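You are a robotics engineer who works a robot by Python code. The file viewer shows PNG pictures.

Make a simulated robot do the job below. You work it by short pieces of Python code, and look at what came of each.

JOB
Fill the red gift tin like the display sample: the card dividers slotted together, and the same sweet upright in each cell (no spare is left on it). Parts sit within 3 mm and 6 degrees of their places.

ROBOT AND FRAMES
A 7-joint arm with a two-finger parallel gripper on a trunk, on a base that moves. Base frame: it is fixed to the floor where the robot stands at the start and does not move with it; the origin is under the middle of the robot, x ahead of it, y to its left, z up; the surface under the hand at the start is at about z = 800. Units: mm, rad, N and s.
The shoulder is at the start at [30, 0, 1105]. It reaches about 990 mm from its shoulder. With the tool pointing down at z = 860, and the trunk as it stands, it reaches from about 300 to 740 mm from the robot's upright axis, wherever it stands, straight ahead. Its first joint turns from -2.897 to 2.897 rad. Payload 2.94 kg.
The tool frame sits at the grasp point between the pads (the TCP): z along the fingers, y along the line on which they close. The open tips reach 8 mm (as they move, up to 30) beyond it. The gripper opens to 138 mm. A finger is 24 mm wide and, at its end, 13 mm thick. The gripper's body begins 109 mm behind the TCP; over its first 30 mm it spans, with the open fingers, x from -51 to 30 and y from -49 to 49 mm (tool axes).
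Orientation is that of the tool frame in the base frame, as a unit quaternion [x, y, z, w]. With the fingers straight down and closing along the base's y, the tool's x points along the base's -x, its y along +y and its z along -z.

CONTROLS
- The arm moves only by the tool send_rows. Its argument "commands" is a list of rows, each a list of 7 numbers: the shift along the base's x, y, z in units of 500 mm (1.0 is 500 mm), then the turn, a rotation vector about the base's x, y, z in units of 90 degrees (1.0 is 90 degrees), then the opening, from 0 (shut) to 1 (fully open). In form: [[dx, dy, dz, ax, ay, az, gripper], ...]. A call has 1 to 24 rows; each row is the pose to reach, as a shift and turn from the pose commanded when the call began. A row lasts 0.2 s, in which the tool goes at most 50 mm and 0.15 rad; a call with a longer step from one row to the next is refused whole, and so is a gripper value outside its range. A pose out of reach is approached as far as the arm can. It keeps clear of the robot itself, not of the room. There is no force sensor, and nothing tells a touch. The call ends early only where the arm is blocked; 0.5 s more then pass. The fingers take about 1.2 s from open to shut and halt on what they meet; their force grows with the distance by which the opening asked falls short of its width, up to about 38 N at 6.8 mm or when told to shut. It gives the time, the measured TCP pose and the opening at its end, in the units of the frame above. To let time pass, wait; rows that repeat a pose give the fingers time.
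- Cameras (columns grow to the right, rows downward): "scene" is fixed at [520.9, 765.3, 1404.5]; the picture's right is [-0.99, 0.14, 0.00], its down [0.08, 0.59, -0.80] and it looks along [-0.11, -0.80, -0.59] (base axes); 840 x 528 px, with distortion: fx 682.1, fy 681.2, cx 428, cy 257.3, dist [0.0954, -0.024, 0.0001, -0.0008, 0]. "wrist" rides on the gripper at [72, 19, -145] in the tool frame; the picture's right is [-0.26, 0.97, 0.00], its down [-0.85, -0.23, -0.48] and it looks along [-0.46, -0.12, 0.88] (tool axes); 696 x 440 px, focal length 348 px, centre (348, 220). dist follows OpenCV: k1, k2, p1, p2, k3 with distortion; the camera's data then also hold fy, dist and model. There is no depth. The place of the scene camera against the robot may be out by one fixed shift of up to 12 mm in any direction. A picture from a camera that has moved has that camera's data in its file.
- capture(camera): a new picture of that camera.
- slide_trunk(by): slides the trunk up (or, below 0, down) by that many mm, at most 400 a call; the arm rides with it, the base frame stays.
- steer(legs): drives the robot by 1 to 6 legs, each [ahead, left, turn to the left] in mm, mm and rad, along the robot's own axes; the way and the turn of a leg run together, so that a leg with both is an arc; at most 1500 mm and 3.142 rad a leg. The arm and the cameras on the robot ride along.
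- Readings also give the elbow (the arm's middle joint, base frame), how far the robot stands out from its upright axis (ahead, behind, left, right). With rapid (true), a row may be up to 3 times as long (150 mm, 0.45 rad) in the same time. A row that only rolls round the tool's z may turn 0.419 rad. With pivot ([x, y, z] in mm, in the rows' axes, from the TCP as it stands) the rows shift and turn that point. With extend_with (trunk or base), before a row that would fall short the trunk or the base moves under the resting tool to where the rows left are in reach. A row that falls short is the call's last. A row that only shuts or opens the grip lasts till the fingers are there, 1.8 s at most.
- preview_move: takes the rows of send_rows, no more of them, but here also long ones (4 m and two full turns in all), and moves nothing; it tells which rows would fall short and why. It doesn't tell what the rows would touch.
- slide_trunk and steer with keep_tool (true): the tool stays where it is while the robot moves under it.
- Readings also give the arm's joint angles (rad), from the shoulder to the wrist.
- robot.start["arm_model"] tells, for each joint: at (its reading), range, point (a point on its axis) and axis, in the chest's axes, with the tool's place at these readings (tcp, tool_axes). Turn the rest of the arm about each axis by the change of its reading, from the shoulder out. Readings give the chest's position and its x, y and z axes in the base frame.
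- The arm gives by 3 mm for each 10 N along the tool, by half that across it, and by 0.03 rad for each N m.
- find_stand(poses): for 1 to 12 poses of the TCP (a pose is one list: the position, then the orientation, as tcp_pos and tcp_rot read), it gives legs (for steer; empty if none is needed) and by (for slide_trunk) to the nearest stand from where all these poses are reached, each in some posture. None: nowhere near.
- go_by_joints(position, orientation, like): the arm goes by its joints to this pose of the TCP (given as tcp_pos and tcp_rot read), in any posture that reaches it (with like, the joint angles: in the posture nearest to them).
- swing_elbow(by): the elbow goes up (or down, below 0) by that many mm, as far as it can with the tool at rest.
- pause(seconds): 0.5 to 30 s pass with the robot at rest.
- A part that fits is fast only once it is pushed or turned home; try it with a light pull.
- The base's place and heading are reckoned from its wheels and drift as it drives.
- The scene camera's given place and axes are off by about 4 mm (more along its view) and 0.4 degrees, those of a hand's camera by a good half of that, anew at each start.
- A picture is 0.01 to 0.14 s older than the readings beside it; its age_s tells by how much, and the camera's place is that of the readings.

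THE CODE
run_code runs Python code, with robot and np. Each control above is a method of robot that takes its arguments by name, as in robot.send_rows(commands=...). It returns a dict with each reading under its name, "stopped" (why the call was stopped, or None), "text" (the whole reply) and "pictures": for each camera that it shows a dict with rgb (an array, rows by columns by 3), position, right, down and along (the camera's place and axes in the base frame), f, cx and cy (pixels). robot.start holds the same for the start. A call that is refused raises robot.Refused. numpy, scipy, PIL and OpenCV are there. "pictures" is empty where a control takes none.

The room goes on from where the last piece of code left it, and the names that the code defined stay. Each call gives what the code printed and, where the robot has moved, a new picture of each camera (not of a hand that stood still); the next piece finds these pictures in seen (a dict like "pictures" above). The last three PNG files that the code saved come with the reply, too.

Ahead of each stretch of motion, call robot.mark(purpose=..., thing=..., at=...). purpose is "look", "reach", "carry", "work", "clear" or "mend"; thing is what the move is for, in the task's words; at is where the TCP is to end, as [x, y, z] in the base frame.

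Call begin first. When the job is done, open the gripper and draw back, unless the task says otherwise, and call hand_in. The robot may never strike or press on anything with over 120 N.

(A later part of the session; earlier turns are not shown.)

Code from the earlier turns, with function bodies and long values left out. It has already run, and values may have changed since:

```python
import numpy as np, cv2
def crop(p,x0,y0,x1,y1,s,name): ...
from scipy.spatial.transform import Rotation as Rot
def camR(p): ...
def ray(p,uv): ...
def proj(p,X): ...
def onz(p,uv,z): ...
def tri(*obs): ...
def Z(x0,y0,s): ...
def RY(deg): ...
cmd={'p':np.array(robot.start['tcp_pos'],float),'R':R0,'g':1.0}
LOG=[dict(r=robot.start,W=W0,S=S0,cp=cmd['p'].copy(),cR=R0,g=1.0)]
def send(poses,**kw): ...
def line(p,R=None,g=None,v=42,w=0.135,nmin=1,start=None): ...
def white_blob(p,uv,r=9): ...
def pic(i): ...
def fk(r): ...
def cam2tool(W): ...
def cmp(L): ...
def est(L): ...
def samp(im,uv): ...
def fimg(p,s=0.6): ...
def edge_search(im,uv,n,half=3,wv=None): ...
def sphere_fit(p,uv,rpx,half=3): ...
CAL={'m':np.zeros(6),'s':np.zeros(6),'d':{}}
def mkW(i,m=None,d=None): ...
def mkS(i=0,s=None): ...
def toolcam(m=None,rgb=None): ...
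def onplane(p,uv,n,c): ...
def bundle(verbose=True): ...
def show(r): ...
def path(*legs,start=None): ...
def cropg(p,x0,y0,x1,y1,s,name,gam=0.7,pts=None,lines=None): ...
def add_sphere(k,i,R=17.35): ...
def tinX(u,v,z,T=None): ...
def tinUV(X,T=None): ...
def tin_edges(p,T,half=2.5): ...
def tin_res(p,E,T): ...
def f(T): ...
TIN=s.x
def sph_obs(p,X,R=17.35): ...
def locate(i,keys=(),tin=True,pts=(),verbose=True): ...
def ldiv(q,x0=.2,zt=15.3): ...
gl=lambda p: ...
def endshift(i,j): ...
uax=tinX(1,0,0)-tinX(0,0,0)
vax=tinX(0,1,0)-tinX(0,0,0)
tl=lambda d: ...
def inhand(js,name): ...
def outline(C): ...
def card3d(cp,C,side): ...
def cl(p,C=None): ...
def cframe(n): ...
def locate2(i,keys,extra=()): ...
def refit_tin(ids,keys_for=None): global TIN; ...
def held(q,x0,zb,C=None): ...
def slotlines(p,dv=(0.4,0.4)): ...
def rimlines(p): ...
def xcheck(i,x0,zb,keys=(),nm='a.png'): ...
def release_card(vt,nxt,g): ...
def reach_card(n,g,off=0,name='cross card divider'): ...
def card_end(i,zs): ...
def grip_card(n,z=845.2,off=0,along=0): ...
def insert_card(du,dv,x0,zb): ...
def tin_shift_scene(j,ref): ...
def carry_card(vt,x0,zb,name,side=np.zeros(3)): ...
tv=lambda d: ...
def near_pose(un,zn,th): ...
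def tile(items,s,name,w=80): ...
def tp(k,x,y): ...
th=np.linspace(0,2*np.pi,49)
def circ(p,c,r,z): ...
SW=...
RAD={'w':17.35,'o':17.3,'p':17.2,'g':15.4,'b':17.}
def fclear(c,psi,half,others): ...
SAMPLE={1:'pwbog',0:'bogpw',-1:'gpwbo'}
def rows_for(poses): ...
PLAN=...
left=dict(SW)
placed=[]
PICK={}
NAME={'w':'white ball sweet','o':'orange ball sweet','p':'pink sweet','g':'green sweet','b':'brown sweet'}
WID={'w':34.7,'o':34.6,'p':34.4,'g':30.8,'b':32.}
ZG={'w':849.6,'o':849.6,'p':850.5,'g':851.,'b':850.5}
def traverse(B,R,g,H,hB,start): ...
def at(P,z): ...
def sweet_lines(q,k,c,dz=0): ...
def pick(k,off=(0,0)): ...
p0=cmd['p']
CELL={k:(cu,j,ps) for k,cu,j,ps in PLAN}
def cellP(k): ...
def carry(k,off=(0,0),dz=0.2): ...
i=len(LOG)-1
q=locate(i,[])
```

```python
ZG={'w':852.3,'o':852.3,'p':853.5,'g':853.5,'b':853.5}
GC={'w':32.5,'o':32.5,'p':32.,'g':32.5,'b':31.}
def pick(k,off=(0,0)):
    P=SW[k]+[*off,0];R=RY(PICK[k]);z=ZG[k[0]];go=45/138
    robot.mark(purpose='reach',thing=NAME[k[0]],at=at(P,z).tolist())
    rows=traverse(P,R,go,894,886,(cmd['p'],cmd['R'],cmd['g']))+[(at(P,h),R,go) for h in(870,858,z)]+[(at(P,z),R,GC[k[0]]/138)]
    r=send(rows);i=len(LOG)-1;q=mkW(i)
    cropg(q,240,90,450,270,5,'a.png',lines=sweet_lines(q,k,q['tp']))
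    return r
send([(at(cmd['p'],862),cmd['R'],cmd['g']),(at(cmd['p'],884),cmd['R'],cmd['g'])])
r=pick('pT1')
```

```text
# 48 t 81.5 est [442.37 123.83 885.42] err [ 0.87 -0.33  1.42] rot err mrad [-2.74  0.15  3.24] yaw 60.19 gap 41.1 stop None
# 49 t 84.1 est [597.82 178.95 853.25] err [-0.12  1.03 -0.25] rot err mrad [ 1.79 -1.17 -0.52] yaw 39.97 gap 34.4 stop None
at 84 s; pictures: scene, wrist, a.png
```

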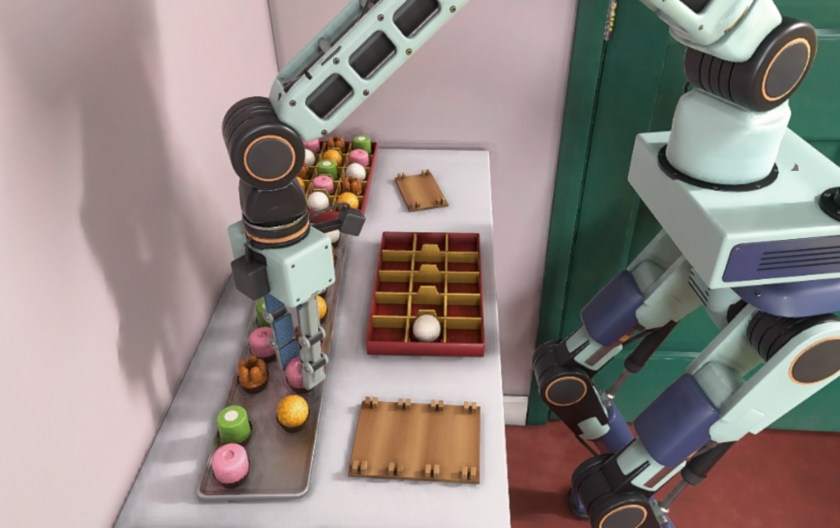

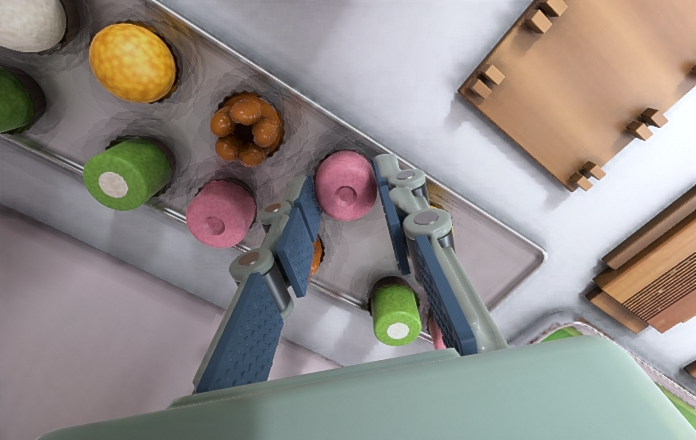

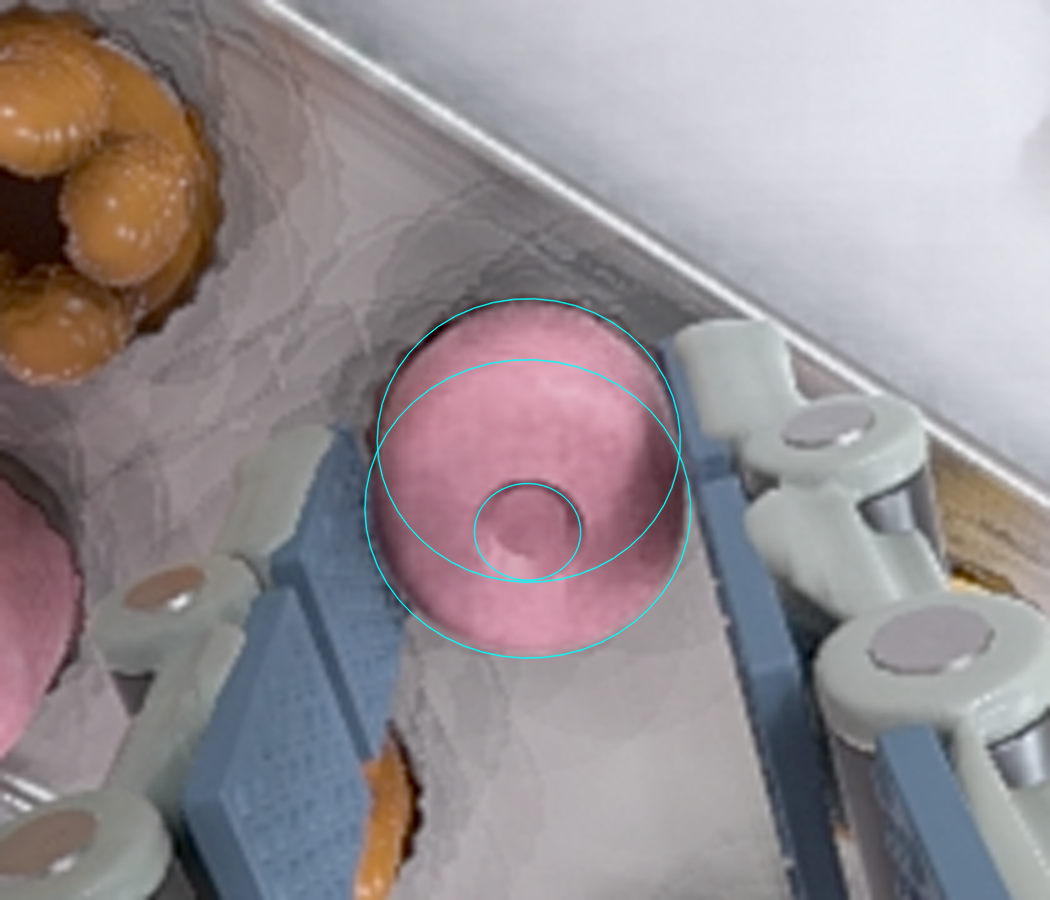

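```python
GC.update(g=28.5,b=29.5)
def carry(k,off=(0.5,0),dz=0.):
    P=cellP(k)+[*off,0];R=RY(CELL[k][2]);g=cmd['g'];A=cmd['p'].copy();z=A[2]+dz;R0_=cmd['R']
    robot.mark(purpose='carry',thing=NAME[k[0]],at=at(P,z).tolist())
    up=[(at(A,z+12),R0_,g),(at(A,z+46),R0_,g)]
    rows=up+traverse(P,R,g,z+55,z+47,up[-1])+[(at(P,z+h),R,g) for h in(25,10,3,0)]
    r=send(rows);i=len(LOG)-1;q=locate(i,[],verbose=False)
    cu,j,_=CELL[k];e_=tinUV(q['tp'])[:2]-[48.4*cu,48.4*(j-2)];print(k,'d',CAL['d'][i],'tcp - cell (u,v)',e_,'dz',round(q['tp'][2]-z,2))
    box=[proj(q,tinX(48.4*cu+23*np.array([1,1,-1,-1,1]),48.4*(j-2)+23*np.array([1,-1,-1,1,1]),819))]
    cropg(q,240,90,450,270,4,'b.png',lines=sweet_lines(q,k,cellP(k))+box)
    return e_,q['tp'][2]-z,r
def let_go(k):
    g=(max(LOG[-1]['r']['finger_gap'],WID[k[0]])+5)/138;P=cmd['p'].copy();R=cmd['R']
    robot.mark(purpose='clear',thing=NAME[k[0]],at=at(P,886).tolist())
    r=send([(P,R,g),(at(P,P[2]+11),R,g),(at(P,886),R,g)])
    i=len(LOG)-1;q=locate(i,[],verbose=False)
    cropg(q,230,60,450,240,4,'c.png',lines=sweet_lines(q,k,cellP(k)))
def step(k,nxt,off=(0.5,0),poff=(0,0)):
    g0=LOG[-1]['r']['finger_gap'];assert g0>cmd['g']*138+1.2,'no grip'
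    e_,dz,r=carry(k,off)
    if np.hypot(*e_)<1.7 and dz<2.5 and abs(r['finger_gap']-g0)<1 and not r['stopped']:
        let_go(k)
        if nxt: pick(nxt,poff)
    else: print('HOLD')
step('pT1','gT2')
```

```text
# 50 t 86.9 est [434.27  76.89 852.81] err [ 0.52  0.42 -0.69] rot err mrad [-1.93  4.65 -2.84] yaw 59.84 gap 34.4 stop None
pT1 d [-0.36  0.13  0.69  0.03 -0.02  0.05] tcp - cell (u,v) [0.56 0.66] dz -0.0
# 51 t 88.2 est [433.42  77.32 885.14] err [-0.33  0.85 -0.86] rot err mrad [-2.45  3.98 -2.39] yaw 59.86 gap 39.4 stop None
# 52 t 91.7 est [640.16  71.92 853.96] err [1.34 1.16 0.46] rot err mrad [-2.02  1.2   0.16] yaw 55.01 gap 35.1 stop None
at 92 s; pictures: scene, wrist, b.png, c.png, a.png
```

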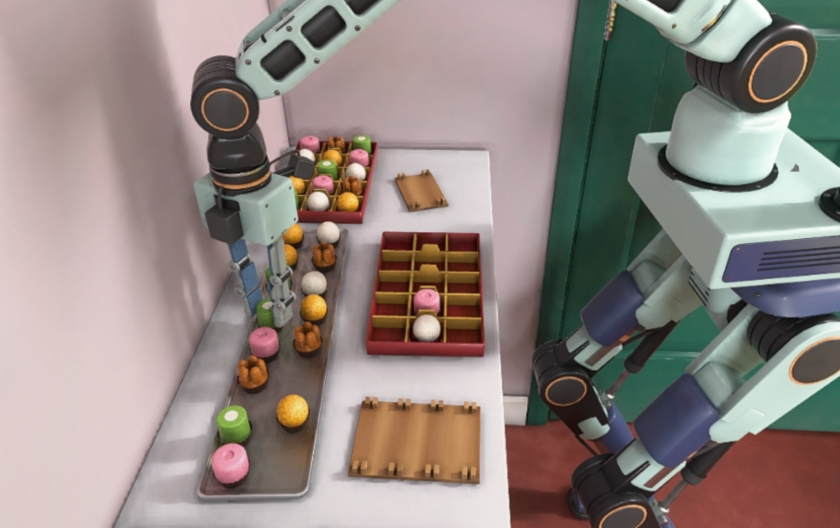

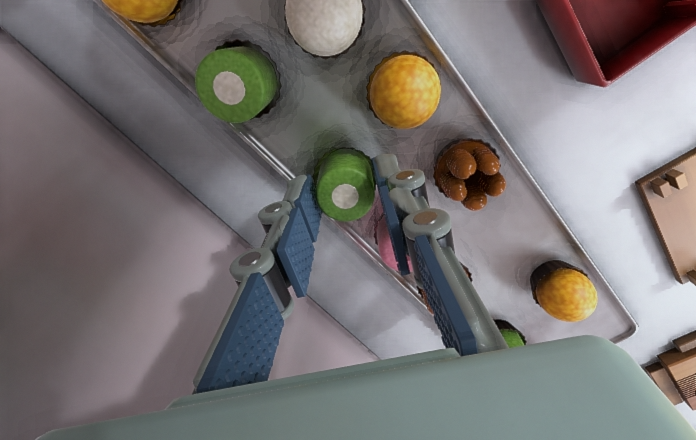

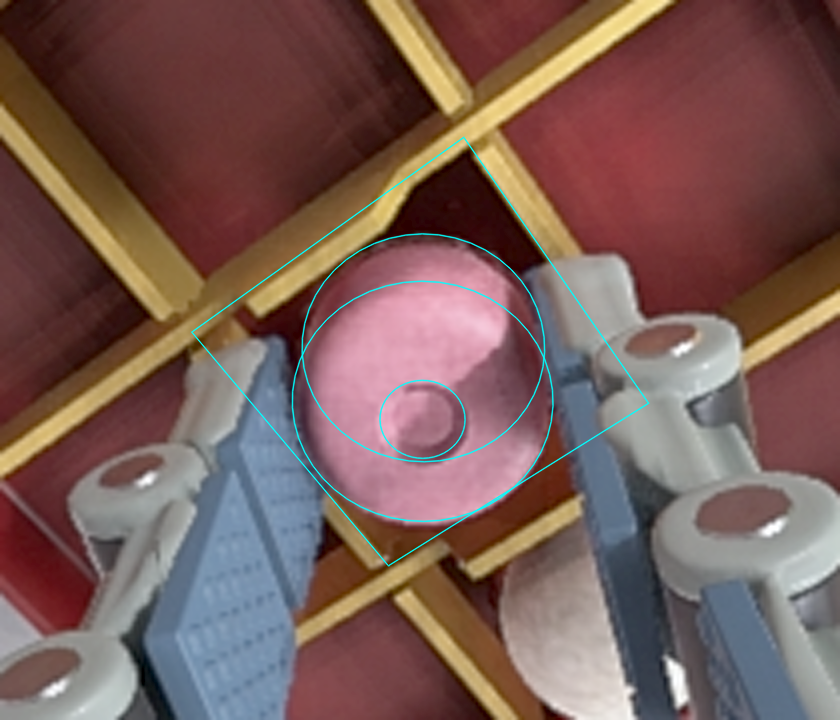

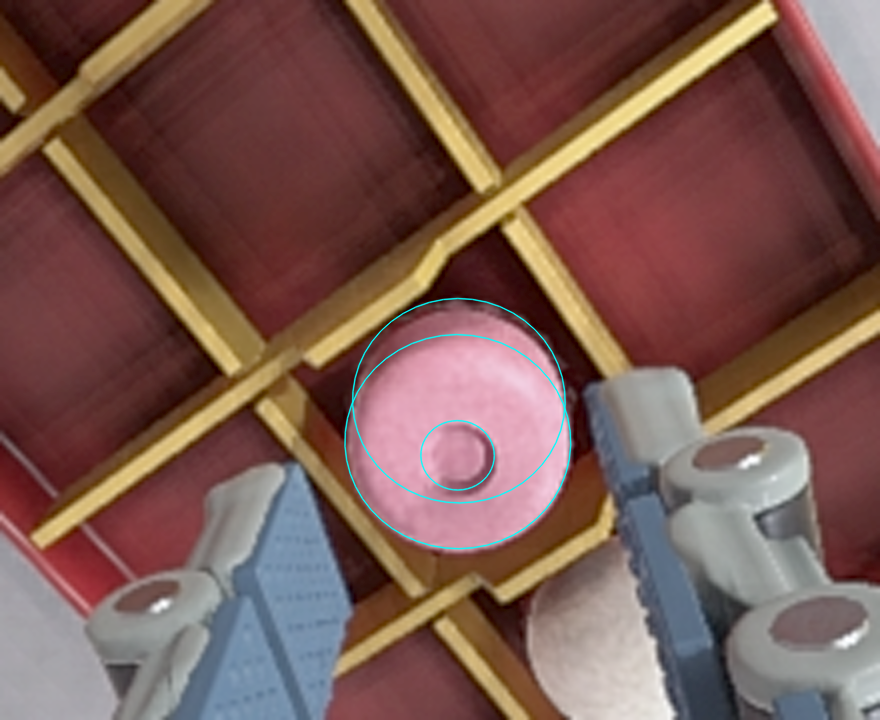

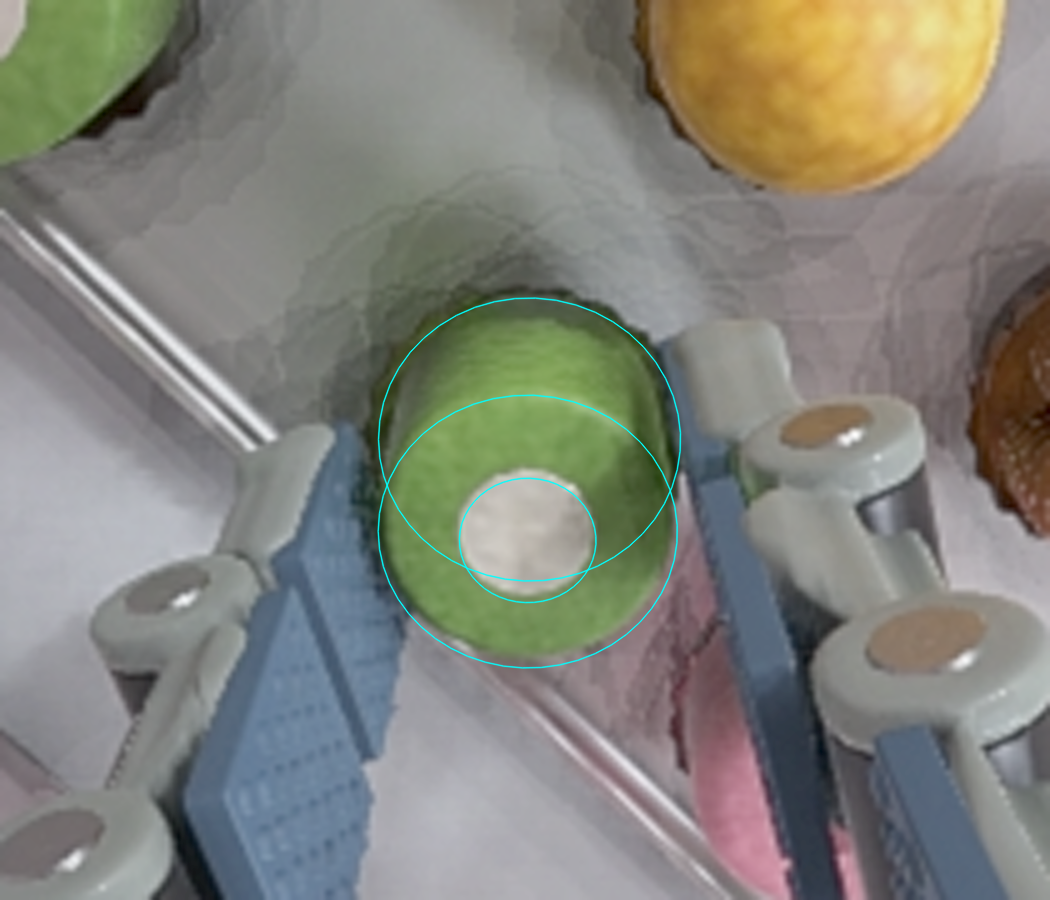

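```python
GC={k:32. for k in 'wopgb'};WID={k:35. for k in 'wopgb'}
def inhand_off(k):
    i=len(LOG)-1;q=mkW(i);t=k[0];Ri=q['tR'].inv()
    pred=Ri.apply(at(SW[k],0)-at(q['tp'],0))
    if t in 'wo':
        c_,R_,m_=sph_obs(q,at(q['tp'],821.3));X=onz(q,c_,821.3)
    elif t=='g':
        X=onz(q,white_blob(q,proj(q,at(q['tp'],839.6))[0],20),839.6)
    else: X=at(q['tp']+.6*(SW[k]-q['tp']),0)
    m=Ri.apply(at(X,0)-at(q['tp'],0));print(k,'in hand',m[:2],'pred',pred[:2])
    return np.array([np.clip(m[0],-2.5,2.5),0,0])
def step(k,nxt,ih=None,poff=(0,0)):
    g0=LOG[-1]['r']['finger_gap'];assert g0>cmd['g']*138+1.2,'no grip'
    ih=inhand_off(k) if ih is None else np.array(ih,float)
    w=RY(CELL[k][2]).apply(ih)
    e_,dz,r=carry(k,np.array([.3,0])-w[:2])
    e_=e_+[w@uax,w@vax];print('sweet - cell',e_)
    if np.hypot(*e_)<1.7 and dz<2.5 and abs(r['finger_gap']-g0)<1.8 and not r['stopped']:
        let_go(k)
        if nxt: pick(nxt,poff)
    else: print('HOLD')
step('gT2','oT2')
```

```text
gT2 in hand [ 1.12 -0.13] pred [1.72 0.43]
# 53 t 94.5 est [424.62  30.9  854.04] err [-1.24  1.16  0.54] rot err mrad [ 1.89  2.43 -1.02] yaw 59.94 gap 35.1 stop None
gT2 d [-0.39  0.06  0.4   0.17 -0.01  0.04] tcp - cell (u,v) [-1.13  2.02] dz 0.94
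sweet - cell [-1.51  0.97]
HOLD
at 94 s; pictures: scene, wrist, b.png
```

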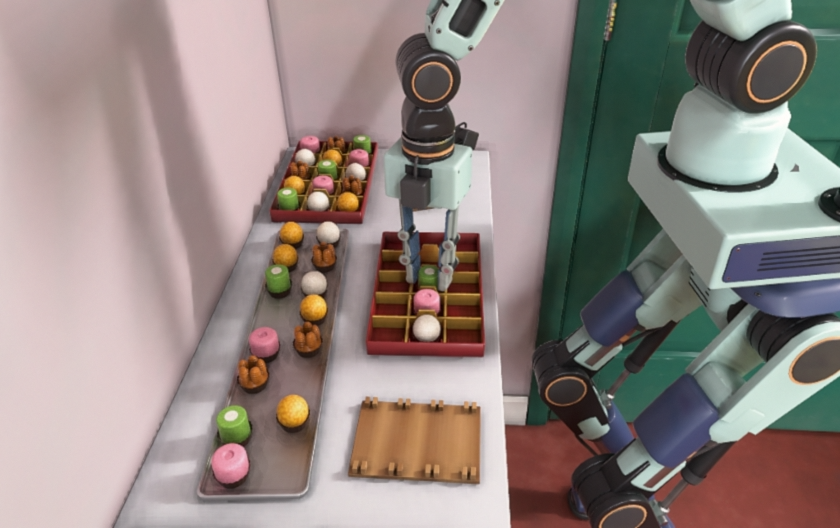

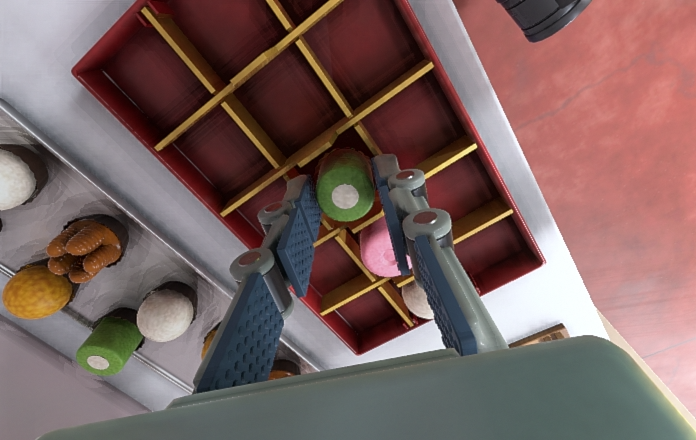

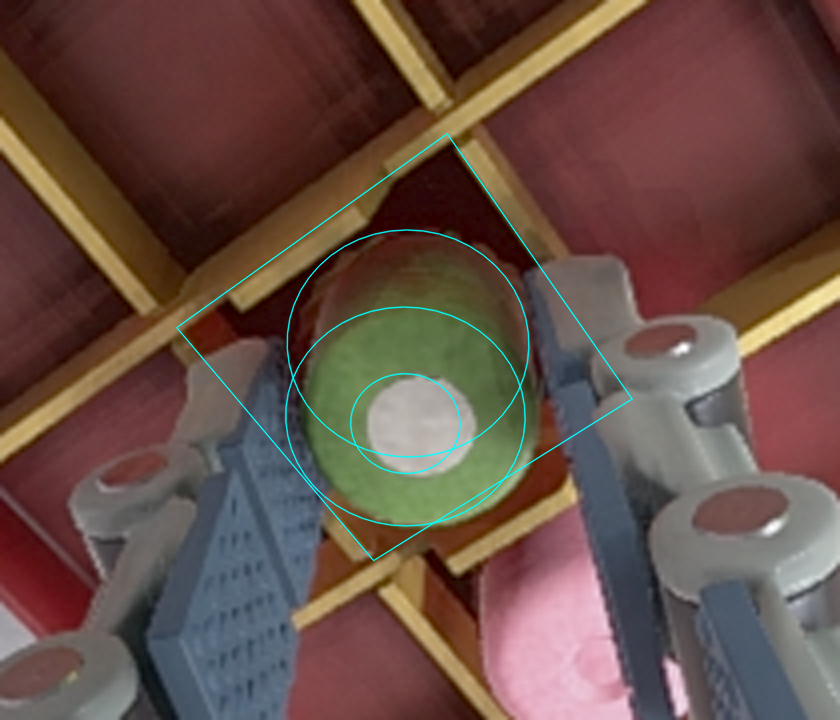

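```python
def nudge(k,e_,w,dz=0):
    P=cmd['p']-.9*(e_[0]*uax+e_[1]*vax)+[0,0,dz]
    r=send([(P,cmd['R'],cmd['g'])]);i=len(LOG)-1;q=locate(i,[],verbose=False);cu,j,_=CELL[k]
    e_=tinUV(q['tp']+w)[:2]-[48.4*cu,48.4*(j-2)];print('after nudge',e_);return e_
def step(k,nxt,ih=None,poff=(0,0)):
    g0=LOG[-1]['r']['finger_gap'];assert g0>cmd['g']*138+1.2,'no grip'
    ih=inhand_off(k) if ih is None else np.array(ih,float)
    w=RY(CELL[k][2]).apply(ih)
    e_,dz,r=carry(k,np.array([.6,-.4])-w[:2])
    e_=e_+[w@uax,w@vax];print('sweet - cell',e_)
    ok=dz<2.5 and abs(r['finger_gap']-g0)<1.8 and not r['stopped']
    if ok and 1.6<np.hypot(*e_)<3.5: e_=nudge(k,e_,w)
    if ok and np.hypot(*e_)<=1.6:
        let_go(k)
        if nxt: pick(nxt,poff)
    else: print('HOLD')
e_=nudge('gT2',np.array([-1.51,.97]),RY(60).apply([1.12,0,0]))
if np.hypot(*e_)<1.6:
    let_go('gT2');pick('oT2')
```

```text
# 54 t 94.8 est [425.94  29.95 854.33] err [-1.11  1.3   0.83] rot err mrad [ 2.99  2.15 -1.08] yaw 59.94 gap 35.1 stop None
after nudge [-0.6  -0.05]
# 55 t 96.1 est [426.12  29.61 887.61] err [-0.93  0.96  1.61] rot err mrad [ 3.37  1.3  -0.49] yaw 59.97 gap 40.3 stop None
# 56 t 98.8 est [622.86 -59.18 853.34] err [-0.24  0.07  1.04] rot err mrad [ 4.75 -0.99  0.82] yaw 40.05 gap 34.2 stop None
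at 99 s; pictures: scene, wrist, c.png, a.png
```

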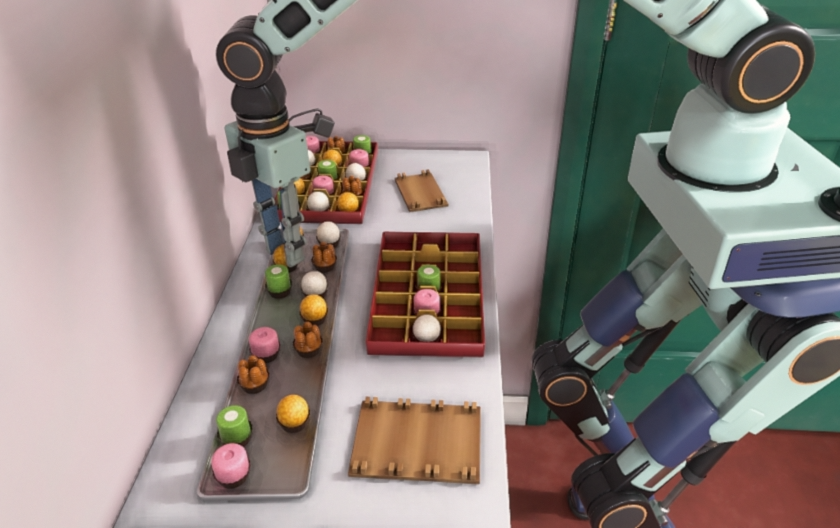

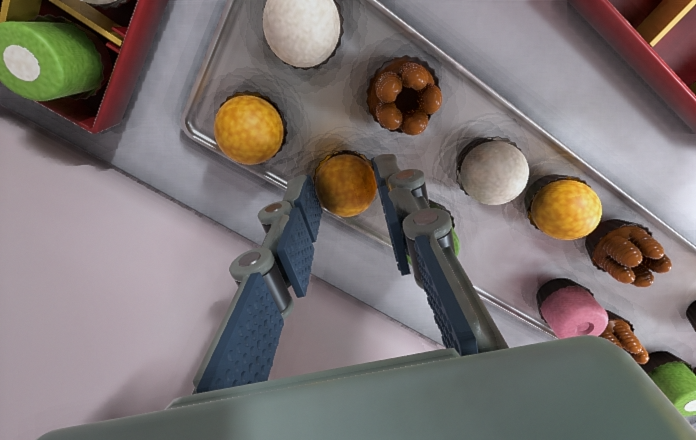

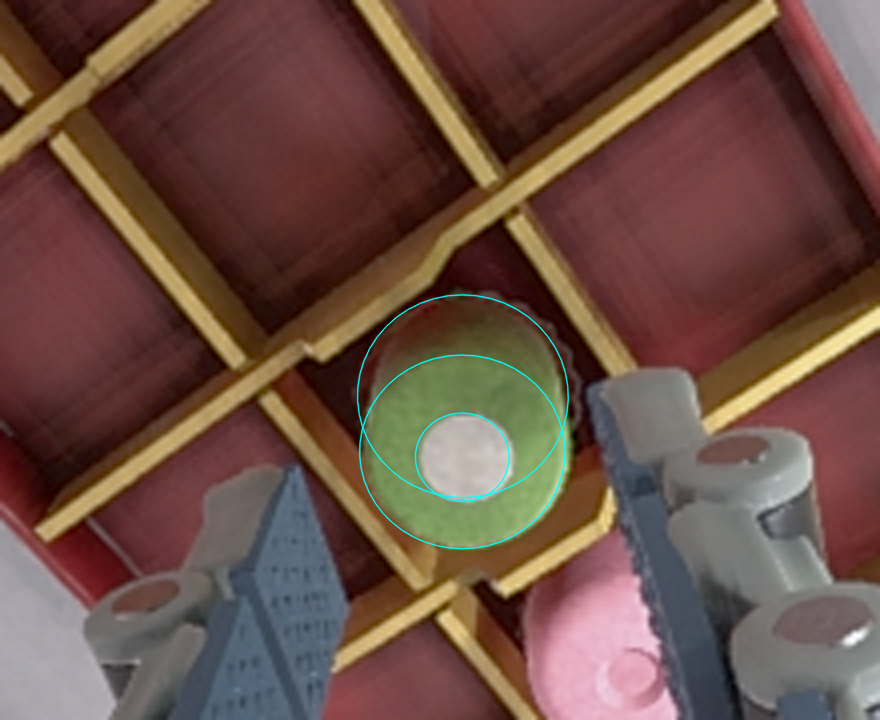

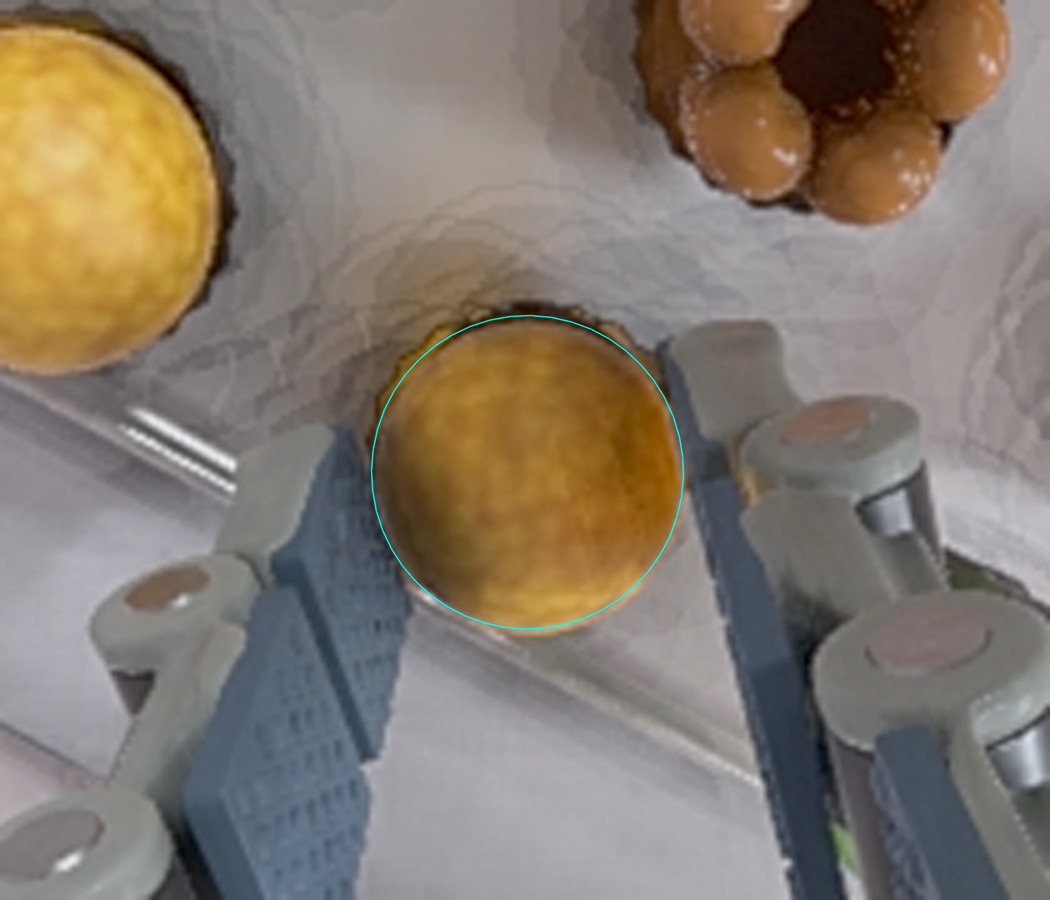

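```python
def brown_from(i,uvs):
    q=mkW(i);X=np.array([onz(q,u,833) for u in uvs]);return X.mean(0)
print(brown_from(56,[(388,88),(414,77),(428,99),(415,122),(389,115)]),SW['bT1'])
print(brown_from(49,[(223,122),(250,109),(265,132),(251,155),(227,147)]),brown_from(52,[(461,164),(488,161),(495,185),(476,198),(454,189)]),SW['bT2'])
step('oT2','bT1')
```

```text
[568.25 -53.04 833.  ] [567.8 -52.  833. ]
[589.71 120.79 833.  ] [591.39 118.44 833.  ] [591.3 120.  833. ]
oT2 in hand [-0.52 -0.08] pred [-0.14 -0.2 ]
# 57 t 101.5 est [416.9  -18.84 852.8 ] err [-0.2   0.93  0.5 ] rot err mrad [-1.16 -0.03 -0.04] yaw 60.0 gap 34.2 stop None
oT2 d [-0.27 -0.21  0.29  0.29  0.18 -0.02] tcp - cell (u,v) [-0.11 -0.15] dz 0.79
sweet - cell [0.07 0.34]
# 58 t 102.8 est [416.56 -20.89 885.3 ] err [-0.53 -1.13 -0.7 ] rot err mrad [-0.89 -0.99  0.98] yaw 60.06 gap 39.6 stop None
# 59 t 105.5 est [567.55 -52.63 854.82] err [-0.25 -0.63  1.32] rot err mrad [-1.44  5.5  -1.28] yaw 64.03 gap 33.9 stop None
at 106 s; pictures: scene, wrist, b.png, c.png, a.png
```

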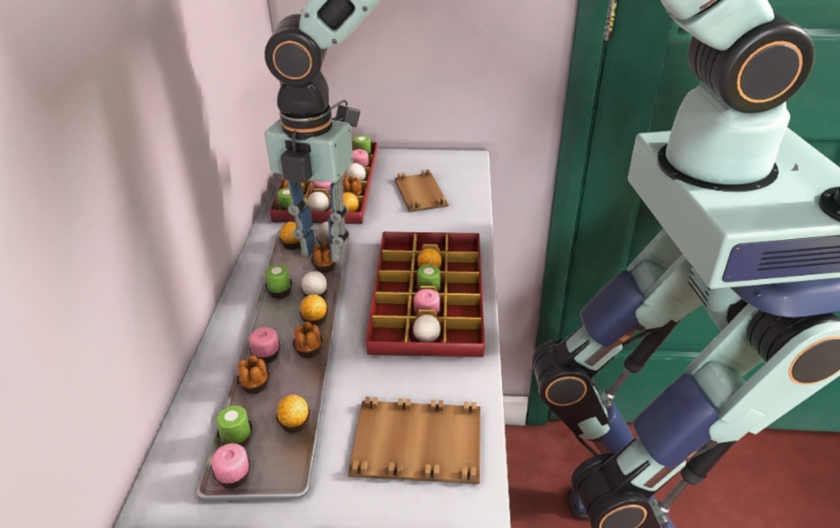

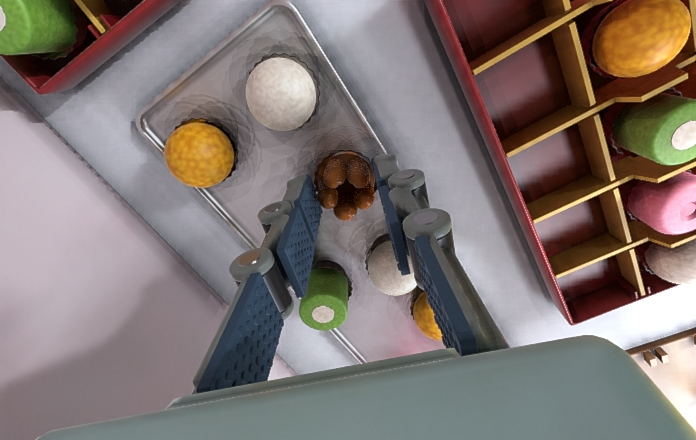

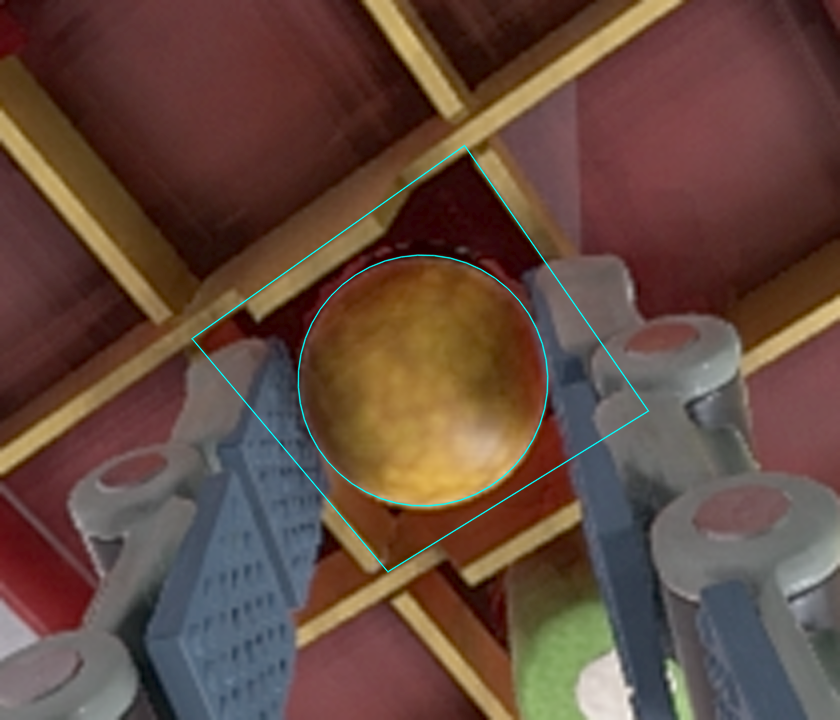

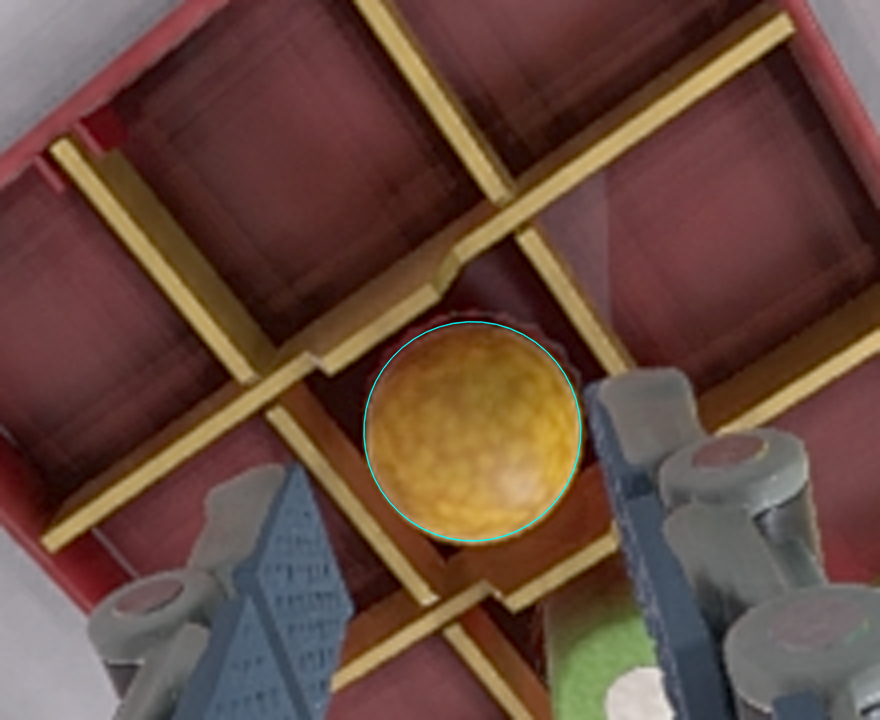

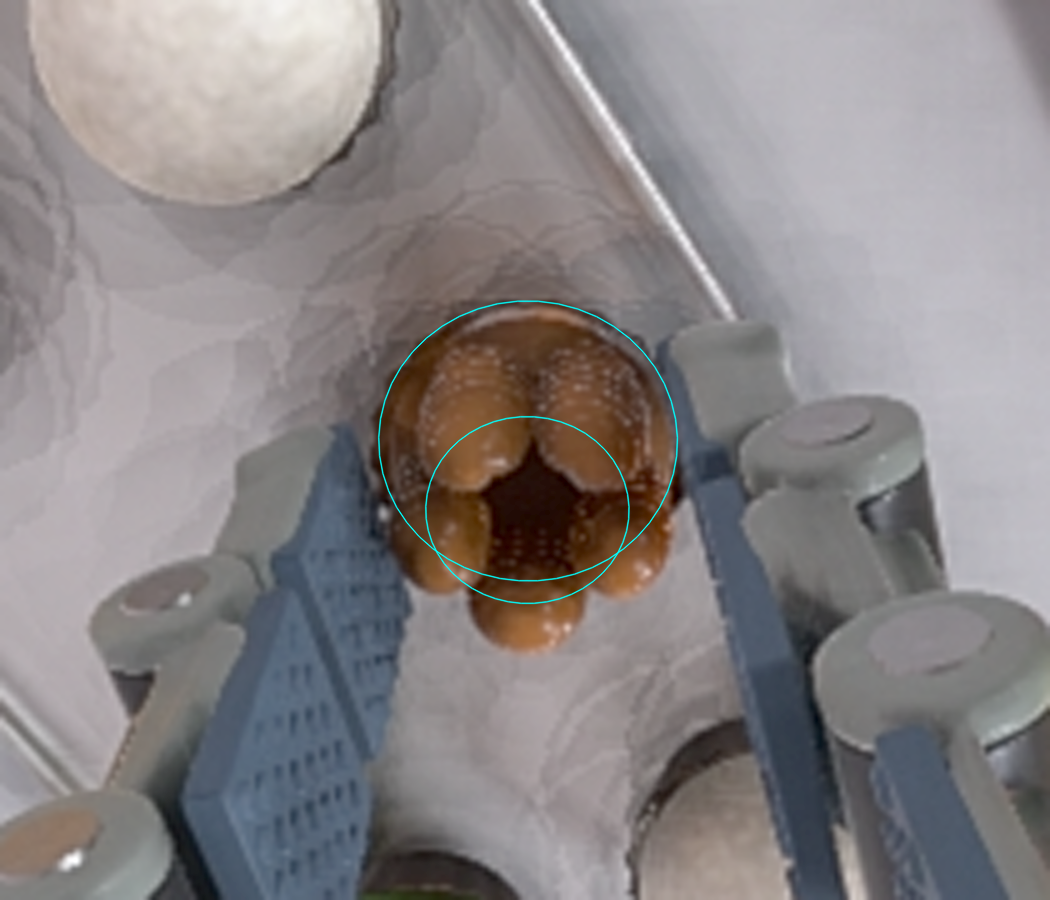

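```python
SW['bT2'][:2]=[590.8,119.7]
step('bT1','bT2',ih=[-.2,0,0])
```

```text
# 60 t 108.0 est [407.36 -66.79 855.1 ] err [-1.66  0.4   1.6 ] rot err mrad [-1.29  5.15 -1.11] yaw 64.04 gap 33.9 stop None
bT1 d [-0.18  0.03  0.03  0.03  0.02 -0.08] tcp - cell (u,v) [-1.28 -0.37] dz 1.63
sweet - cell [-1.22 -0.18]
# 61 t 109.3 est [408.33 -67.98 885.21] err [-0.69 -0.79 -0.79] rot err mrad [-2.75 -3.46 -2.14] yaw 63.98 gap 39.6 stop None
# 62 t 112.2 est [591.04 120.6  854.11] err [0.24 0.9  0.61] rot err mrad [2.83 3.22 1.11] yaw 28.16 gap 34.9 stop None
at 112 s; pictures: scene, wrist, b.png, c.png, a.png
```

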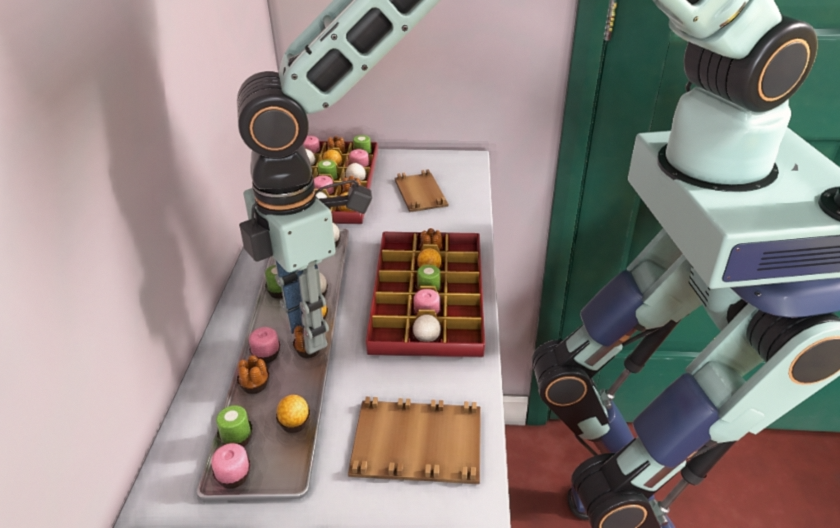

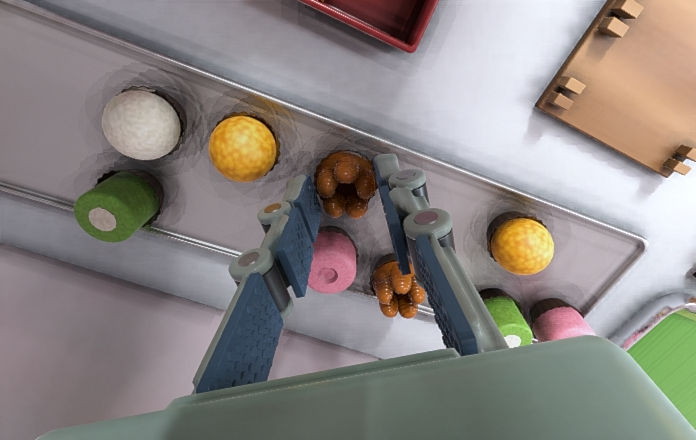

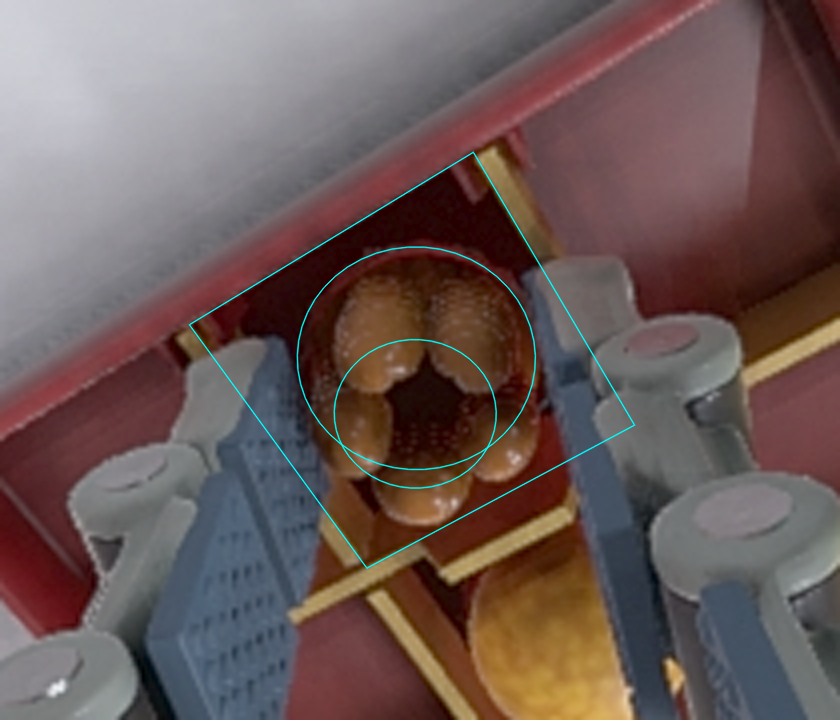

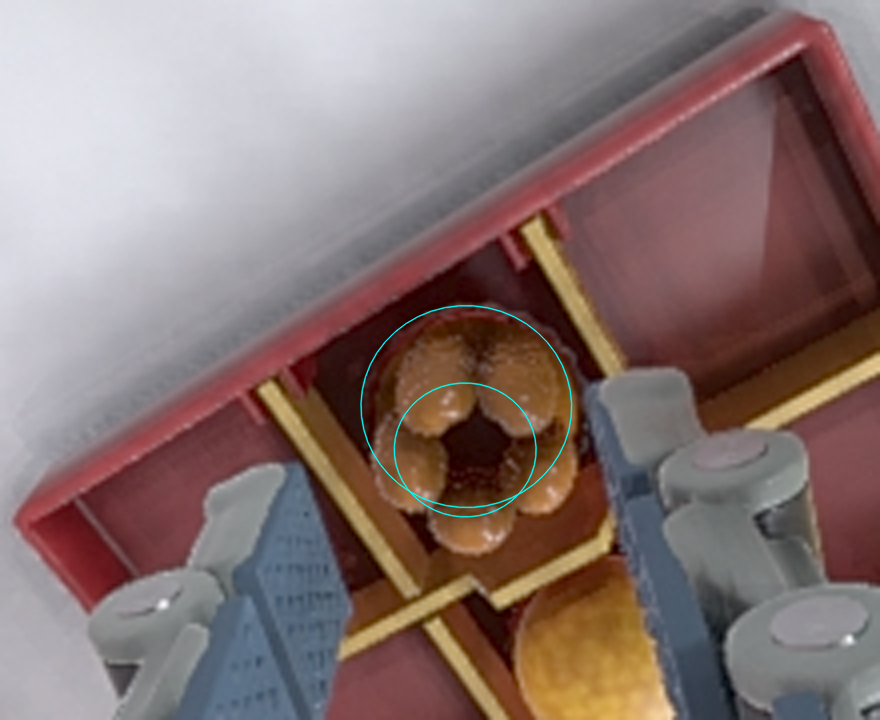

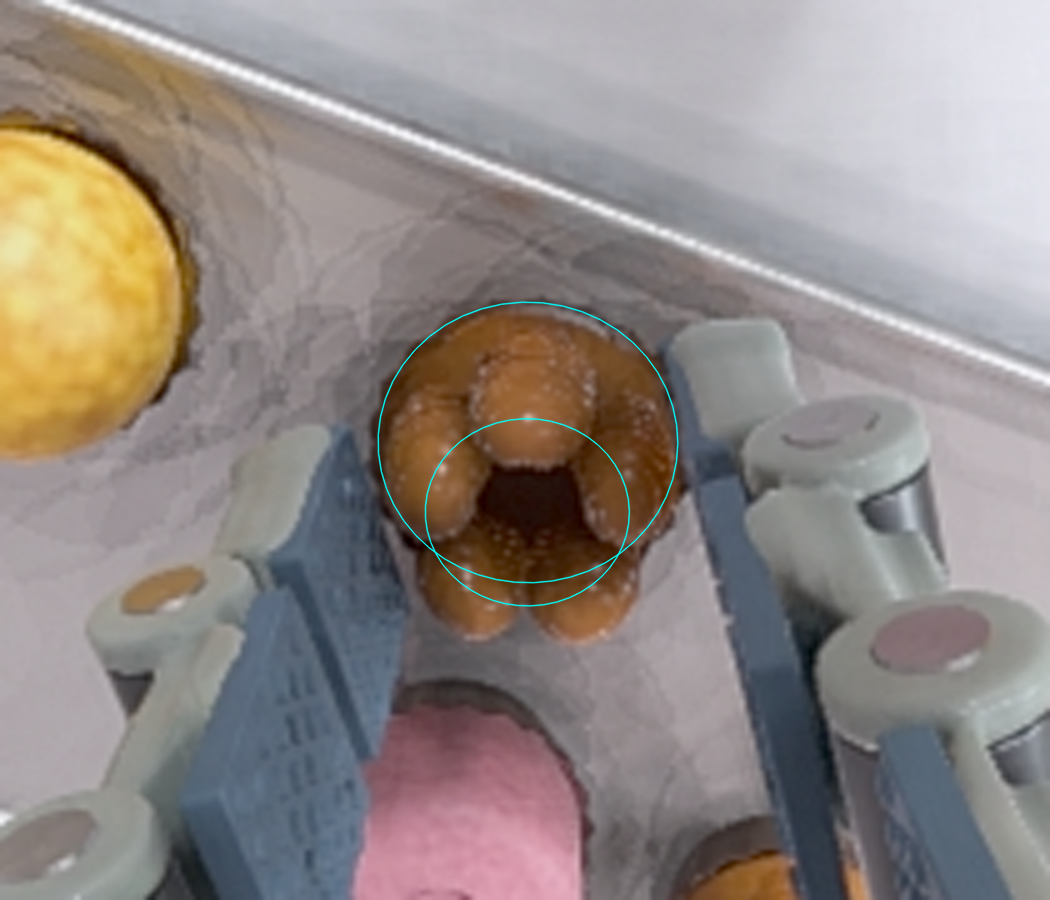

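```python
step('bT2','pT2',ih=[0,0,0])
```

```text
# 63 t 114.5 est [473.37  20.61 853.76] err [0.07 0.48 0.26] rot err mrad [2.65 2.88 0.77] yaw 28.14 gap 34.9 stop None
bT2 d [-0.99 -0.17  0.26 -0.05  0.12  0.16] tcp - cell (u,v) [-0.3  -0.15] dz 0.52
sweet - cell [-0.3  -0.15]
# 64 t 115.8 est [473.78  18.85 885.47] err [ 0.48 -1.27 -0.53] rot err mrad [1.07 1.16 1.8 ] yaw 28.2 gap 40.1 stop None
# 65 t 118.7 est [642.83 122.73 852.99] err [-0.07  1.04 -0.51] rot err mrad [ 0.99  4.18 -1.4 ] yaw 39.92 gap 35.4 stop None
at 119 s; pictures: scene, wrist, b.png, c.png, a.png
```

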